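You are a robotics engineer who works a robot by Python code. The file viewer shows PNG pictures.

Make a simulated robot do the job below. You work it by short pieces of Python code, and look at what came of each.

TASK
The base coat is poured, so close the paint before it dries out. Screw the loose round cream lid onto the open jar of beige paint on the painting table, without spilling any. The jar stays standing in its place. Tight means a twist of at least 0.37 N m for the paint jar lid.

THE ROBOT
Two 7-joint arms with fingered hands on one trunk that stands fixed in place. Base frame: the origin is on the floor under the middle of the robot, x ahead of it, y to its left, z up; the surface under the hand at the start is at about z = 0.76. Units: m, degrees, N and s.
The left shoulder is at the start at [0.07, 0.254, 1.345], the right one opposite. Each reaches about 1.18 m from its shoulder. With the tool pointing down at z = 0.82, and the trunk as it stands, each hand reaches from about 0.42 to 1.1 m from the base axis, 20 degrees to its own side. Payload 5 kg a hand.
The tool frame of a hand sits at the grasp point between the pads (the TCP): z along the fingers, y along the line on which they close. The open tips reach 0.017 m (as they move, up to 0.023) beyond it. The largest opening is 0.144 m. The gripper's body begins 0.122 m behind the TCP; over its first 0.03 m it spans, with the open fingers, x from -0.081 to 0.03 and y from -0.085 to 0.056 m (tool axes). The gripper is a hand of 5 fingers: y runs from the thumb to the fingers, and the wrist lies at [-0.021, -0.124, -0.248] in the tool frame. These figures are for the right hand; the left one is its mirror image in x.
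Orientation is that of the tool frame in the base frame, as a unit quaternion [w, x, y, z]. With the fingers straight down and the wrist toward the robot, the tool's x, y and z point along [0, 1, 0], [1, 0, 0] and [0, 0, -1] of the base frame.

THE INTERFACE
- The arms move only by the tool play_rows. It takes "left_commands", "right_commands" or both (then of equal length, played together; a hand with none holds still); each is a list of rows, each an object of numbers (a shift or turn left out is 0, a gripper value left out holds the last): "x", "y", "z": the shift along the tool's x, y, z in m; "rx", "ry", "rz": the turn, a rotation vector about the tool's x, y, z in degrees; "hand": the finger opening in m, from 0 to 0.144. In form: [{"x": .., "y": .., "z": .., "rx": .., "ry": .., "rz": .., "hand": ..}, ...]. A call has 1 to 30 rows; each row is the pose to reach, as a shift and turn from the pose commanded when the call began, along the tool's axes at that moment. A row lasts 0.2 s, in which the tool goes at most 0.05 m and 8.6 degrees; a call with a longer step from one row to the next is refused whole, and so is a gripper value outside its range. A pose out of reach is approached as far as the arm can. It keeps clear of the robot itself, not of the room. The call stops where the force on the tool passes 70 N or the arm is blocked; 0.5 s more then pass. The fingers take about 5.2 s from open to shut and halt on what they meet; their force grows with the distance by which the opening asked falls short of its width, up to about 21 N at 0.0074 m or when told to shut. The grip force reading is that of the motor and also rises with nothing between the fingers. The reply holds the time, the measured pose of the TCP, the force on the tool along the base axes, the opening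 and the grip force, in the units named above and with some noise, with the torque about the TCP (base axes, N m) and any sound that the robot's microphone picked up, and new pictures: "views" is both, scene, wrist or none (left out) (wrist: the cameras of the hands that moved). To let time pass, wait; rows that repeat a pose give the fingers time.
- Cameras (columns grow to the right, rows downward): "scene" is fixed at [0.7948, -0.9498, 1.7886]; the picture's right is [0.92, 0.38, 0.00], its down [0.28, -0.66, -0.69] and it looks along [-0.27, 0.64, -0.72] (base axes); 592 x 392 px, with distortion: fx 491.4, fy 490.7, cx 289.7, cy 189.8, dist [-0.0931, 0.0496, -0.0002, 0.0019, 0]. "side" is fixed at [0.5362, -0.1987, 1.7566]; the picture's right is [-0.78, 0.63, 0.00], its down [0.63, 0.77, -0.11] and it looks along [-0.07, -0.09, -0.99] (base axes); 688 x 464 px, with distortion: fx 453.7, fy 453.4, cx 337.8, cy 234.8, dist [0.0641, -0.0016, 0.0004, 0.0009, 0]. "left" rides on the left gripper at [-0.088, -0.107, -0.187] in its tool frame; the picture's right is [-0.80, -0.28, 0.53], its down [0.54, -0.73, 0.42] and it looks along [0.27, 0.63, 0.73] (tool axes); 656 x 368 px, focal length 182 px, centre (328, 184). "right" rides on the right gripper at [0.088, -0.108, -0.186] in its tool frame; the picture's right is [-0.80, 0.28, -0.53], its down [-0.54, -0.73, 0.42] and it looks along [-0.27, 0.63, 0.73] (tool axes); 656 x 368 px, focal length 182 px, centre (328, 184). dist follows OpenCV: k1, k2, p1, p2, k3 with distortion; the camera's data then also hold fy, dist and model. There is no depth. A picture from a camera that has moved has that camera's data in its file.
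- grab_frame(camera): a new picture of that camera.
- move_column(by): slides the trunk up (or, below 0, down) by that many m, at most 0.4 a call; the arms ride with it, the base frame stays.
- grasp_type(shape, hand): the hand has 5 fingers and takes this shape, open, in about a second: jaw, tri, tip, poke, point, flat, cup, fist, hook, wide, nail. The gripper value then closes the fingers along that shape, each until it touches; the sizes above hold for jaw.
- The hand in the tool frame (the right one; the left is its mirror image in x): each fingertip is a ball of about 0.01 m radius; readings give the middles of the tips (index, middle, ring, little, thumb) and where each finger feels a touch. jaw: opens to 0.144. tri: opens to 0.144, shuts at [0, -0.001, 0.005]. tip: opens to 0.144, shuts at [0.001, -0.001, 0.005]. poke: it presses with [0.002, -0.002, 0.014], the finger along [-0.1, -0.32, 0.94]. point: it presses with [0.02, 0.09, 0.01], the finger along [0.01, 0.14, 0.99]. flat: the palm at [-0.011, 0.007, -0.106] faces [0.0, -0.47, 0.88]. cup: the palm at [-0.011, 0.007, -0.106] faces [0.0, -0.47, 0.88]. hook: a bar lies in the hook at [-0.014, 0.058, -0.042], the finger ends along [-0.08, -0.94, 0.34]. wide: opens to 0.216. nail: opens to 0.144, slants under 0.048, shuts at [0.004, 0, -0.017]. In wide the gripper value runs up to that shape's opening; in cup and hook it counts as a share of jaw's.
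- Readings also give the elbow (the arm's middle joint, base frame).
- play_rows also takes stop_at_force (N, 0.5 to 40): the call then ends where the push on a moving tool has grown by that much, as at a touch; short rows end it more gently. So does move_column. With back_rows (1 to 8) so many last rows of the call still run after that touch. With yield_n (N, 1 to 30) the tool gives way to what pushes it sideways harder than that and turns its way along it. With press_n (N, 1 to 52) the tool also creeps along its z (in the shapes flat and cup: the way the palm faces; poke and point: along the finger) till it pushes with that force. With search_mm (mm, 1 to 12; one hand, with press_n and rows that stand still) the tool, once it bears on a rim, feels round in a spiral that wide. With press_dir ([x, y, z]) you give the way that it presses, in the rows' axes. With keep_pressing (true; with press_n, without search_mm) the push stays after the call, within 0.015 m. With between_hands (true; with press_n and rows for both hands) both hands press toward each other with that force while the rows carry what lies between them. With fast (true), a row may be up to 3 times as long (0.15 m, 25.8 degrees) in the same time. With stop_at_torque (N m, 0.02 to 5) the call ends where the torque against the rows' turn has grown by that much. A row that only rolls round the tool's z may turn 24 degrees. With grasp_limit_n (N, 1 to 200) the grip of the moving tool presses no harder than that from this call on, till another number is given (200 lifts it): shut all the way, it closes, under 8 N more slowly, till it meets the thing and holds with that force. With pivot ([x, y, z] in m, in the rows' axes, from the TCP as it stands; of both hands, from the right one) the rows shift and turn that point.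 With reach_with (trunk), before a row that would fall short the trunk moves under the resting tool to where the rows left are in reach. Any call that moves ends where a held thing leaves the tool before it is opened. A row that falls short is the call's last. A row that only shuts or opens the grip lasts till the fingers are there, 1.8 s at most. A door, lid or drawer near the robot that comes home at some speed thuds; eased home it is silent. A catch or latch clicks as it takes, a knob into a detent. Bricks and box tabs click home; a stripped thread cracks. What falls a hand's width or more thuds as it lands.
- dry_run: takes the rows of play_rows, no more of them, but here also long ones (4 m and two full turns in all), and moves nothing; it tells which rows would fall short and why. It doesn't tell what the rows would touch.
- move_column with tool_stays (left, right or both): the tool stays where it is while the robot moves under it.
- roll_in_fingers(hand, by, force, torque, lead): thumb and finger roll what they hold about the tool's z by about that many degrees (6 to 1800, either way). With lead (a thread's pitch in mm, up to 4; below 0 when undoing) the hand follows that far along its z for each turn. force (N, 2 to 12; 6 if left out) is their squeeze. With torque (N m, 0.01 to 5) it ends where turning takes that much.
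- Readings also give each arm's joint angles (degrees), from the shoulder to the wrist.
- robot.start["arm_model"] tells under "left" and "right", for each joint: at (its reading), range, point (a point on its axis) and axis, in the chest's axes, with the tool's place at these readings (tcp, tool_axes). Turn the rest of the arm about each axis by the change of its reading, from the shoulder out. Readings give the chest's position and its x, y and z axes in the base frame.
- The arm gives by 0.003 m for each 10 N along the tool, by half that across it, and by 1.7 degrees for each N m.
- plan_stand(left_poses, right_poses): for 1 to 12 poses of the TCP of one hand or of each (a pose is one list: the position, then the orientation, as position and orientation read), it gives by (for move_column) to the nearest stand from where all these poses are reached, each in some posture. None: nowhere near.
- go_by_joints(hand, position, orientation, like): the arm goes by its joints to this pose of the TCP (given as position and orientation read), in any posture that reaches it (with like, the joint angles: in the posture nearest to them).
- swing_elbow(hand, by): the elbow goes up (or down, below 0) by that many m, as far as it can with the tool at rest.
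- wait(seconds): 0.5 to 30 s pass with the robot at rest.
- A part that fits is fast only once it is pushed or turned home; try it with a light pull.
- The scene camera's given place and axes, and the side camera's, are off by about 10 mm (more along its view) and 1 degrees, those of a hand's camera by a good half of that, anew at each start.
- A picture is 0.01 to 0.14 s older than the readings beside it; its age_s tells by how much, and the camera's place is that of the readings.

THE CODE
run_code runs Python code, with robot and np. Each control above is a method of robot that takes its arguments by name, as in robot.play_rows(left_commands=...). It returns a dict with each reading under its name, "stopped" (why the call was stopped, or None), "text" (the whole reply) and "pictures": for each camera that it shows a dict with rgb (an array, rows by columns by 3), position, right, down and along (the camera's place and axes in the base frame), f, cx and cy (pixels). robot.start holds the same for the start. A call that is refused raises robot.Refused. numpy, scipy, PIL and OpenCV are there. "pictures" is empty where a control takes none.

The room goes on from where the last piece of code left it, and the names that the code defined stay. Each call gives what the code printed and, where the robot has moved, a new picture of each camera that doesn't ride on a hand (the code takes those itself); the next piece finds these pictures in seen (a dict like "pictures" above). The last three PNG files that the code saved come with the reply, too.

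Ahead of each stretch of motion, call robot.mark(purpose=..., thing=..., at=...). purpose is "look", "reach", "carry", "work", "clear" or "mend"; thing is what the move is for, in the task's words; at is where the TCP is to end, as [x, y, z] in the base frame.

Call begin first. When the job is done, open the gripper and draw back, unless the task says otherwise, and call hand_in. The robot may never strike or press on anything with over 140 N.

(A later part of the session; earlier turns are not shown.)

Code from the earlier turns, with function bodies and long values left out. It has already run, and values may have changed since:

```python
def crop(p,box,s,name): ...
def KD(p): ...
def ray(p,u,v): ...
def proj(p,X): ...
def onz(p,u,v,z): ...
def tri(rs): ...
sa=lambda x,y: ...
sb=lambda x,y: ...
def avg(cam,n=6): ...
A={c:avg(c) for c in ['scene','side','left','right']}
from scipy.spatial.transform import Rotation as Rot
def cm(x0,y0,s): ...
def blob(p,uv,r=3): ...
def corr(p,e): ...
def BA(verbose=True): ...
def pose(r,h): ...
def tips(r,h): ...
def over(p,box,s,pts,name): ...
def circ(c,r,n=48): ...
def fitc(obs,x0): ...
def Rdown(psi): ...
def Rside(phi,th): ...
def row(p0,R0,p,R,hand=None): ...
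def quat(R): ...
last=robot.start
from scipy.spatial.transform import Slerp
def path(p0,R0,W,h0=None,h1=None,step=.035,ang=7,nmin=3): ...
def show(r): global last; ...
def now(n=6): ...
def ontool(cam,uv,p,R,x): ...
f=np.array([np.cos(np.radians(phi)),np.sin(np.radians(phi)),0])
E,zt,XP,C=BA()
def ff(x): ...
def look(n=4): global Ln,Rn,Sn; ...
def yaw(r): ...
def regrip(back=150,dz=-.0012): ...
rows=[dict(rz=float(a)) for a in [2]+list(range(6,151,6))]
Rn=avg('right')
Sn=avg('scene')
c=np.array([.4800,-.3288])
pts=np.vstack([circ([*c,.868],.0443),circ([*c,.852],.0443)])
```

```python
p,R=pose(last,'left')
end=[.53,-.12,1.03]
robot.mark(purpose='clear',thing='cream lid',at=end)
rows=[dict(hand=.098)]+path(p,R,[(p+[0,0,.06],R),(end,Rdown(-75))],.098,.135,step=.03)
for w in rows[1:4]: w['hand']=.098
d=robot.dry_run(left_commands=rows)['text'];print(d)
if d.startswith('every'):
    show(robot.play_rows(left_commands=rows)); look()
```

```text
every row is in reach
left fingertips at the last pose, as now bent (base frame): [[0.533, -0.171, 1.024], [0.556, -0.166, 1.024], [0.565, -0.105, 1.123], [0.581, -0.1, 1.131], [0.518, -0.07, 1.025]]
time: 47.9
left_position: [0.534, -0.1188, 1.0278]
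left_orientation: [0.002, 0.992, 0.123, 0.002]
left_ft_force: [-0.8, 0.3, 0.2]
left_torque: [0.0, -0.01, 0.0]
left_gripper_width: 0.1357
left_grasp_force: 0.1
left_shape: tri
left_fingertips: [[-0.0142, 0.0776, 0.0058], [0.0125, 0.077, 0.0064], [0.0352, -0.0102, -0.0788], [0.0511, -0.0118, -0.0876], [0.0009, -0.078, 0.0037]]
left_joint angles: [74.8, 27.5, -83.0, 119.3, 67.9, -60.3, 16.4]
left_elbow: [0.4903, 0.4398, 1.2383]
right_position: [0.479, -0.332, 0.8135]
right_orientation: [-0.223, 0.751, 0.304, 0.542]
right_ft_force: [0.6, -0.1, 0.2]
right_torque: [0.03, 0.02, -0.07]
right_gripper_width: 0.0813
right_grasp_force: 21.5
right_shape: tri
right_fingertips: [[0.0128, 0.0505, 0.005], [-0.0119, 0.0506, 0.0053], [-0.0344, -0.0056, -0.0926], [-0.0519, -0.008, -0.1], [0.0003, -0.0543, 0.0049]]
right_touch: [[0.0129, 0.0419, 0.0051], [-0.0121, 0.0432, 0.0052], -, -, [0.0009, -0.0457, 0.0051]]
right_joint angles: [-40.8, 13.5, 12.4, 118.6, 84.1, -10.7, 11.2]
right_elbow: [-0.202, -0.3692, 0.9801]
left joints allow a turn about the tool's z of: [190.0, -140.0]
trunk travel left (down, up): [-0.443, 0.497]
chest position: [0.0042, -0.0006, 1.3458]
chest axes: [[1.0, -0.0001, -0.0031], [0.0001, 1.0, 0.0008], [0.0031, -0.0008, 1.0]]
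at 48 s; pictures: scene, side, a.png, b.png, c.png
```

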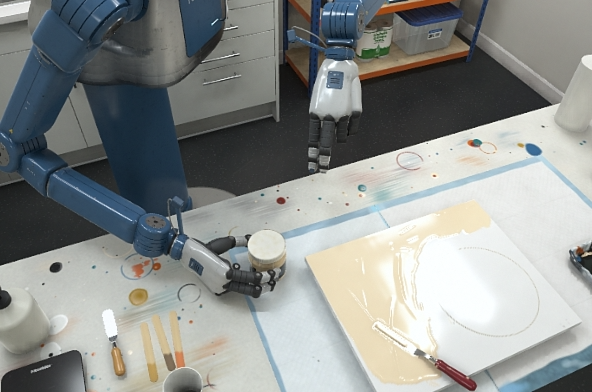

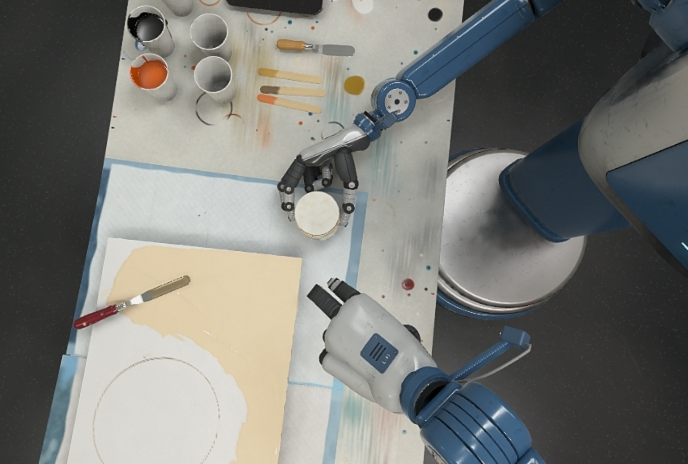

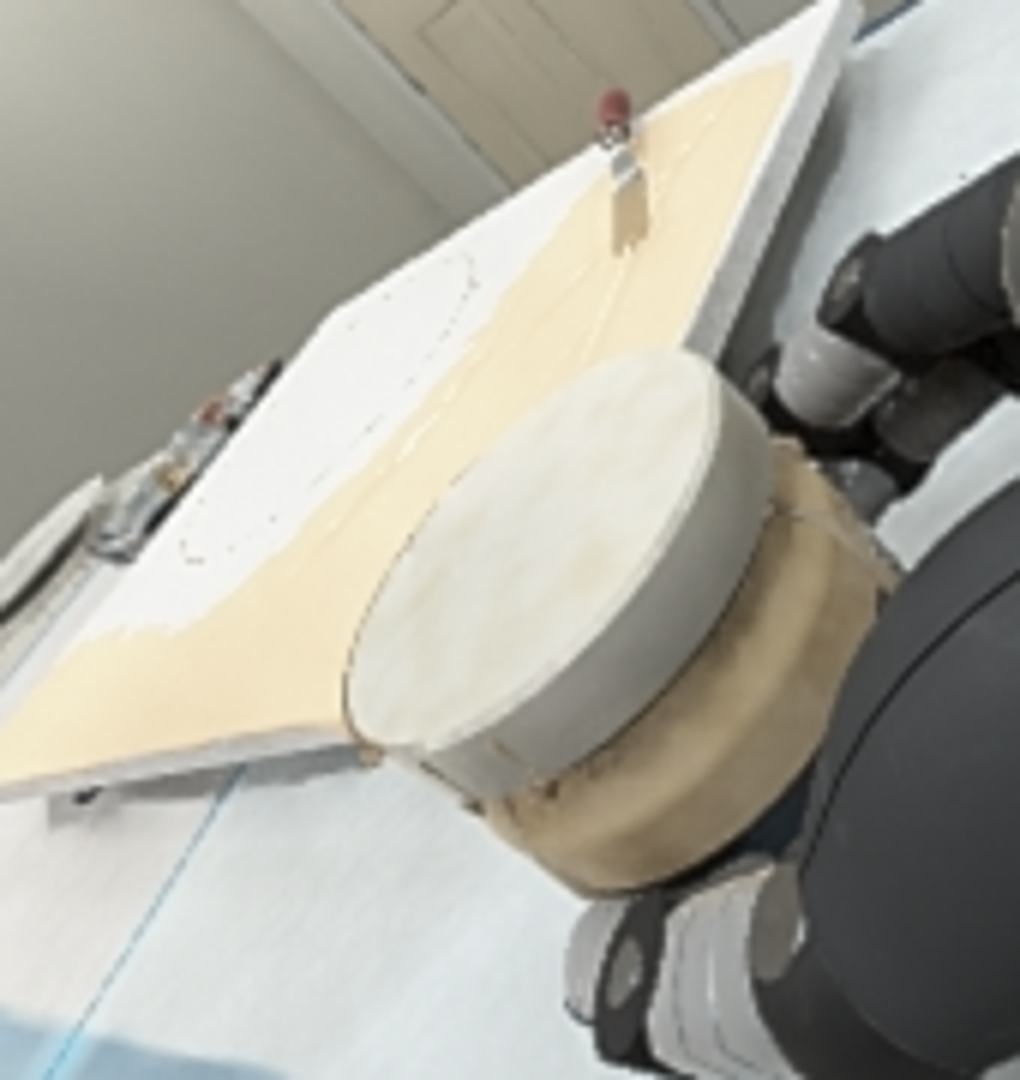

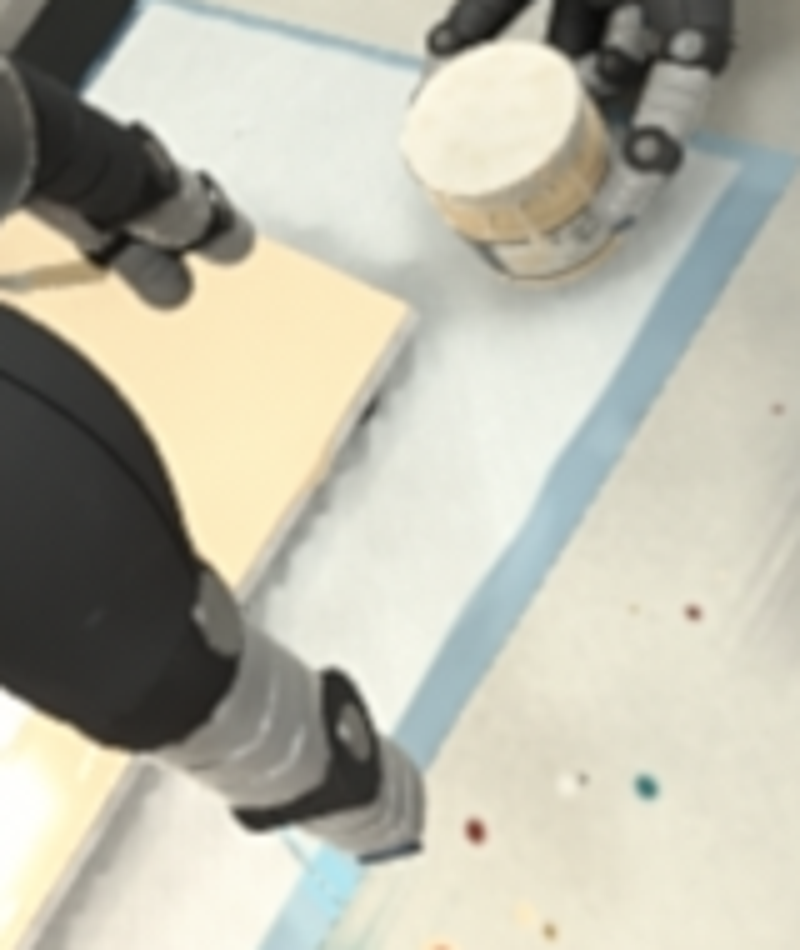

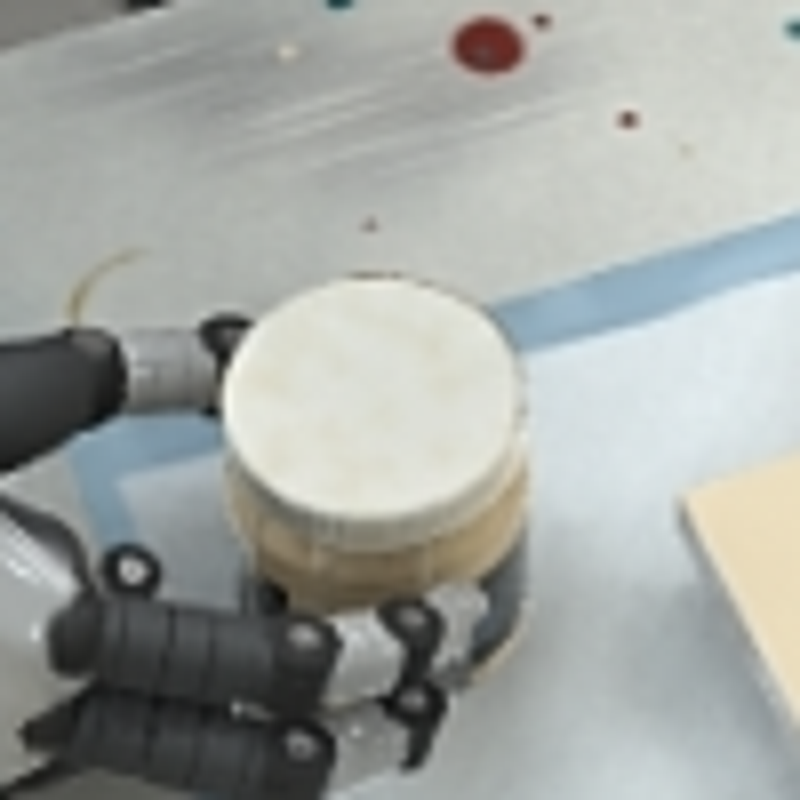

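```python
p,R=pose(last,'right')
end=[.41,-.48,.93]
robot.mark(purpose='clear',thing='jar of beige paint',at=end)
Rend=Slerp([0,1],Rot.from_matrix([Rdown(0),R]))(.75).as_matrix()
rows=[dict(hand=.108)]+path(p,R,[(p-.07*f+[0,0,.03],R),(end,Rend)],.112,.14,step=.028)
d=robot.dry_run(right_commands=rows)['text'];print(d)
if d.startswith('every'):
    show(robot.play_rows(right_commands=rows))
    Sn=avg('scene');Dn=avg('side')
    a=np.hstack([A['scene']['rgb'][215:295,230:310],Sn['rgb'][215:295,230:310]]);b=np.hstack([A['side']['rgb'][178:258,278:358],Dn['rgb'][178:258,278:358]])
    crop(dict(rgb=np.vstack([a,b])),(0,0,160,160),7,'a.png')
```

```text
every row is in reach
right fingertips at the last pose, as now bent (base frame): [[0.457, -0.499, 0.942], [0.451, -0.512, 0.922], [0.348, -0.554, 0.954], [0.339, -0.566, 0.944], [0.368, -0.447, 0.922]]
time: 51.6
left_position: [0.5342, -0.1188, 1.0282]
left_orientation: [0.001, 0.993, 0.122, 0.001]
left_ft_force: [0.3, -0.4, 0.3]
left_torque: [0.0, -0.01, -0.02]
left_gripper_width: 0.1357
left_grasp_force: 0.0
left_shape: tri
left_fingertips: [[-0.0142, 0.0776, 0.0058], [0.0125, 0.077, 0.0064], [0.0352, -0.0102, -0.0788], [0.0511, -0.0118, -0.0876], [0.0009, -0.078, 0.0037]]
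left_joint angles: [74.9, 27.5, -82.9, 119.2, 68.2, -60.5, 16.2]
left_elbow: [0.4927, 0.4376, 1.2383]
right_position: [0.4105, -0.4782, 0.9292]
right_orientation: [-0.172, 0.777, 0.433, 0.423]
right_ft_force: [0.2, 0.0, -0.1]
right_torque: [-0.02, 0.0, 0.01]
right_gripper_width: 0.1358
right_grasp_force: 0.0
right_shape: tri
right_fingertips: [[0.013, 0.081, 0.0051], [-0.0123, 0.0796, 0.0069], [-0.0362, -0.01, -0.0786], [-0.0523, -0.0123, -0.0873], [0.0009, -0.081, 0.0026]]
right_joint angles: [-51.6, 23.1, 40.4, 129.3, 83.7, -33.4, 17.5]
right_elbow: [-0.2448, -0.4569, 1.0619]
right joints allow a turn about the tool's z of: [140.0, -200.0]
trunk travel left (down, up): [-0.443, 0.497]
chest position: [0.0028, -0.0026, 1.3458]
chest axes: [[1.0, 0.0, -0.0028], [0.0, 1.0, 0.0015], [0.0028, -0.0015, 1.0]]
at 52 s; pictures: scene, side, a.png
```

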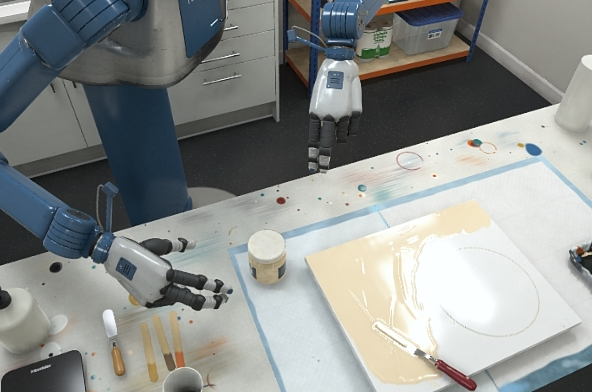

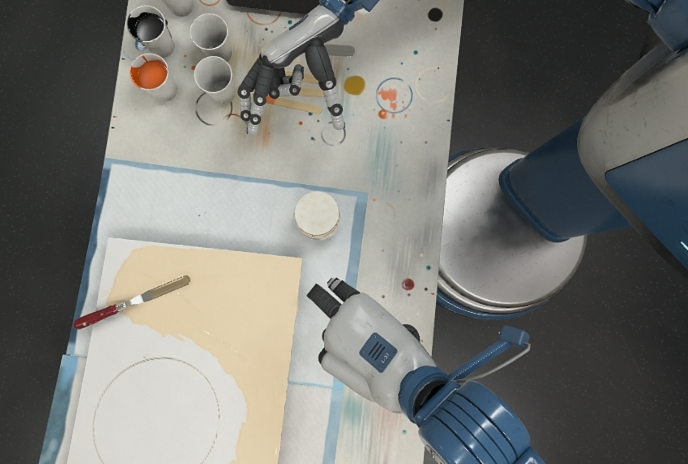

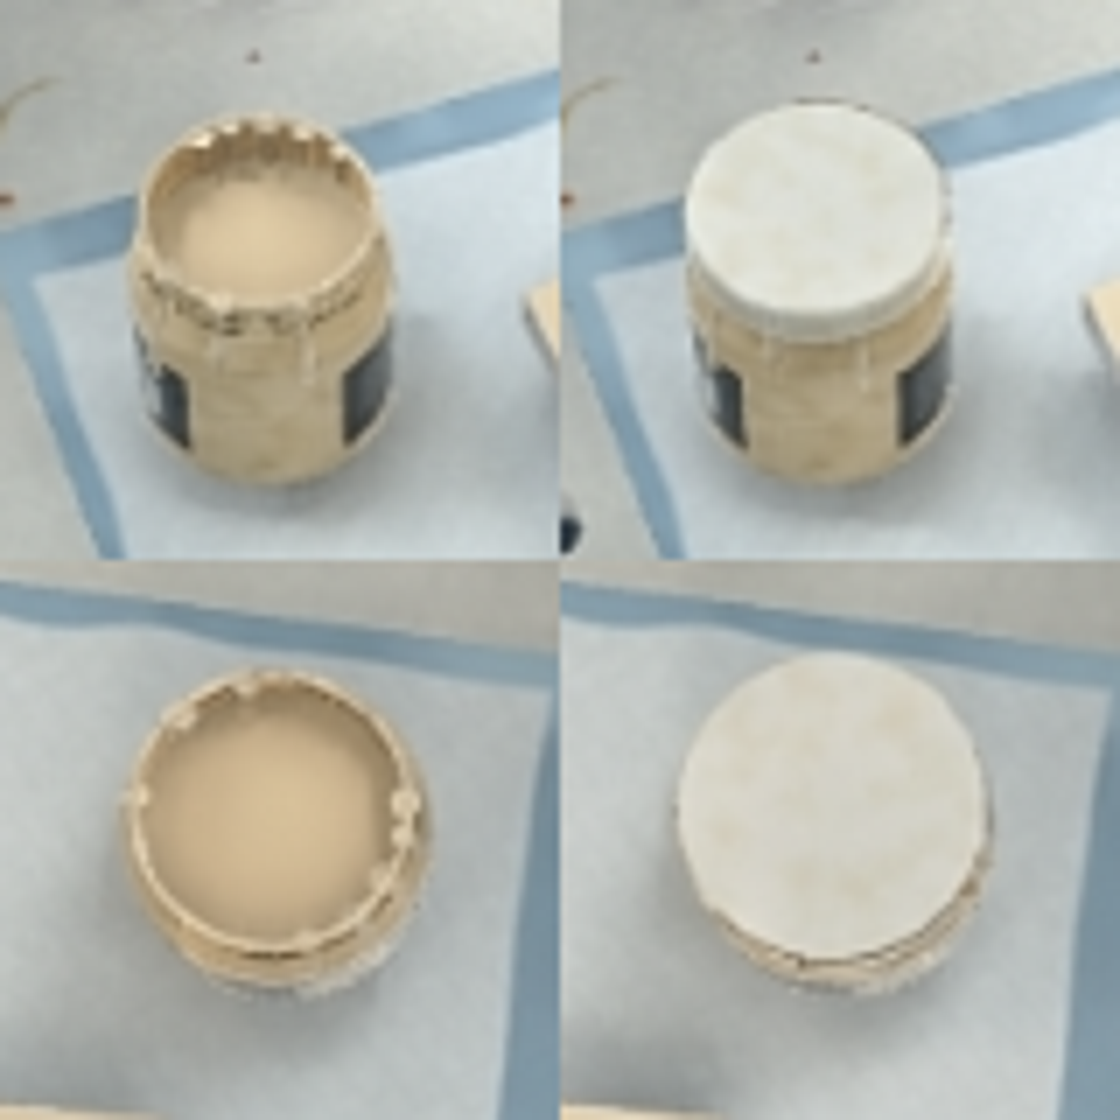

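Request:
hand_in()

```text
Handed in.
```

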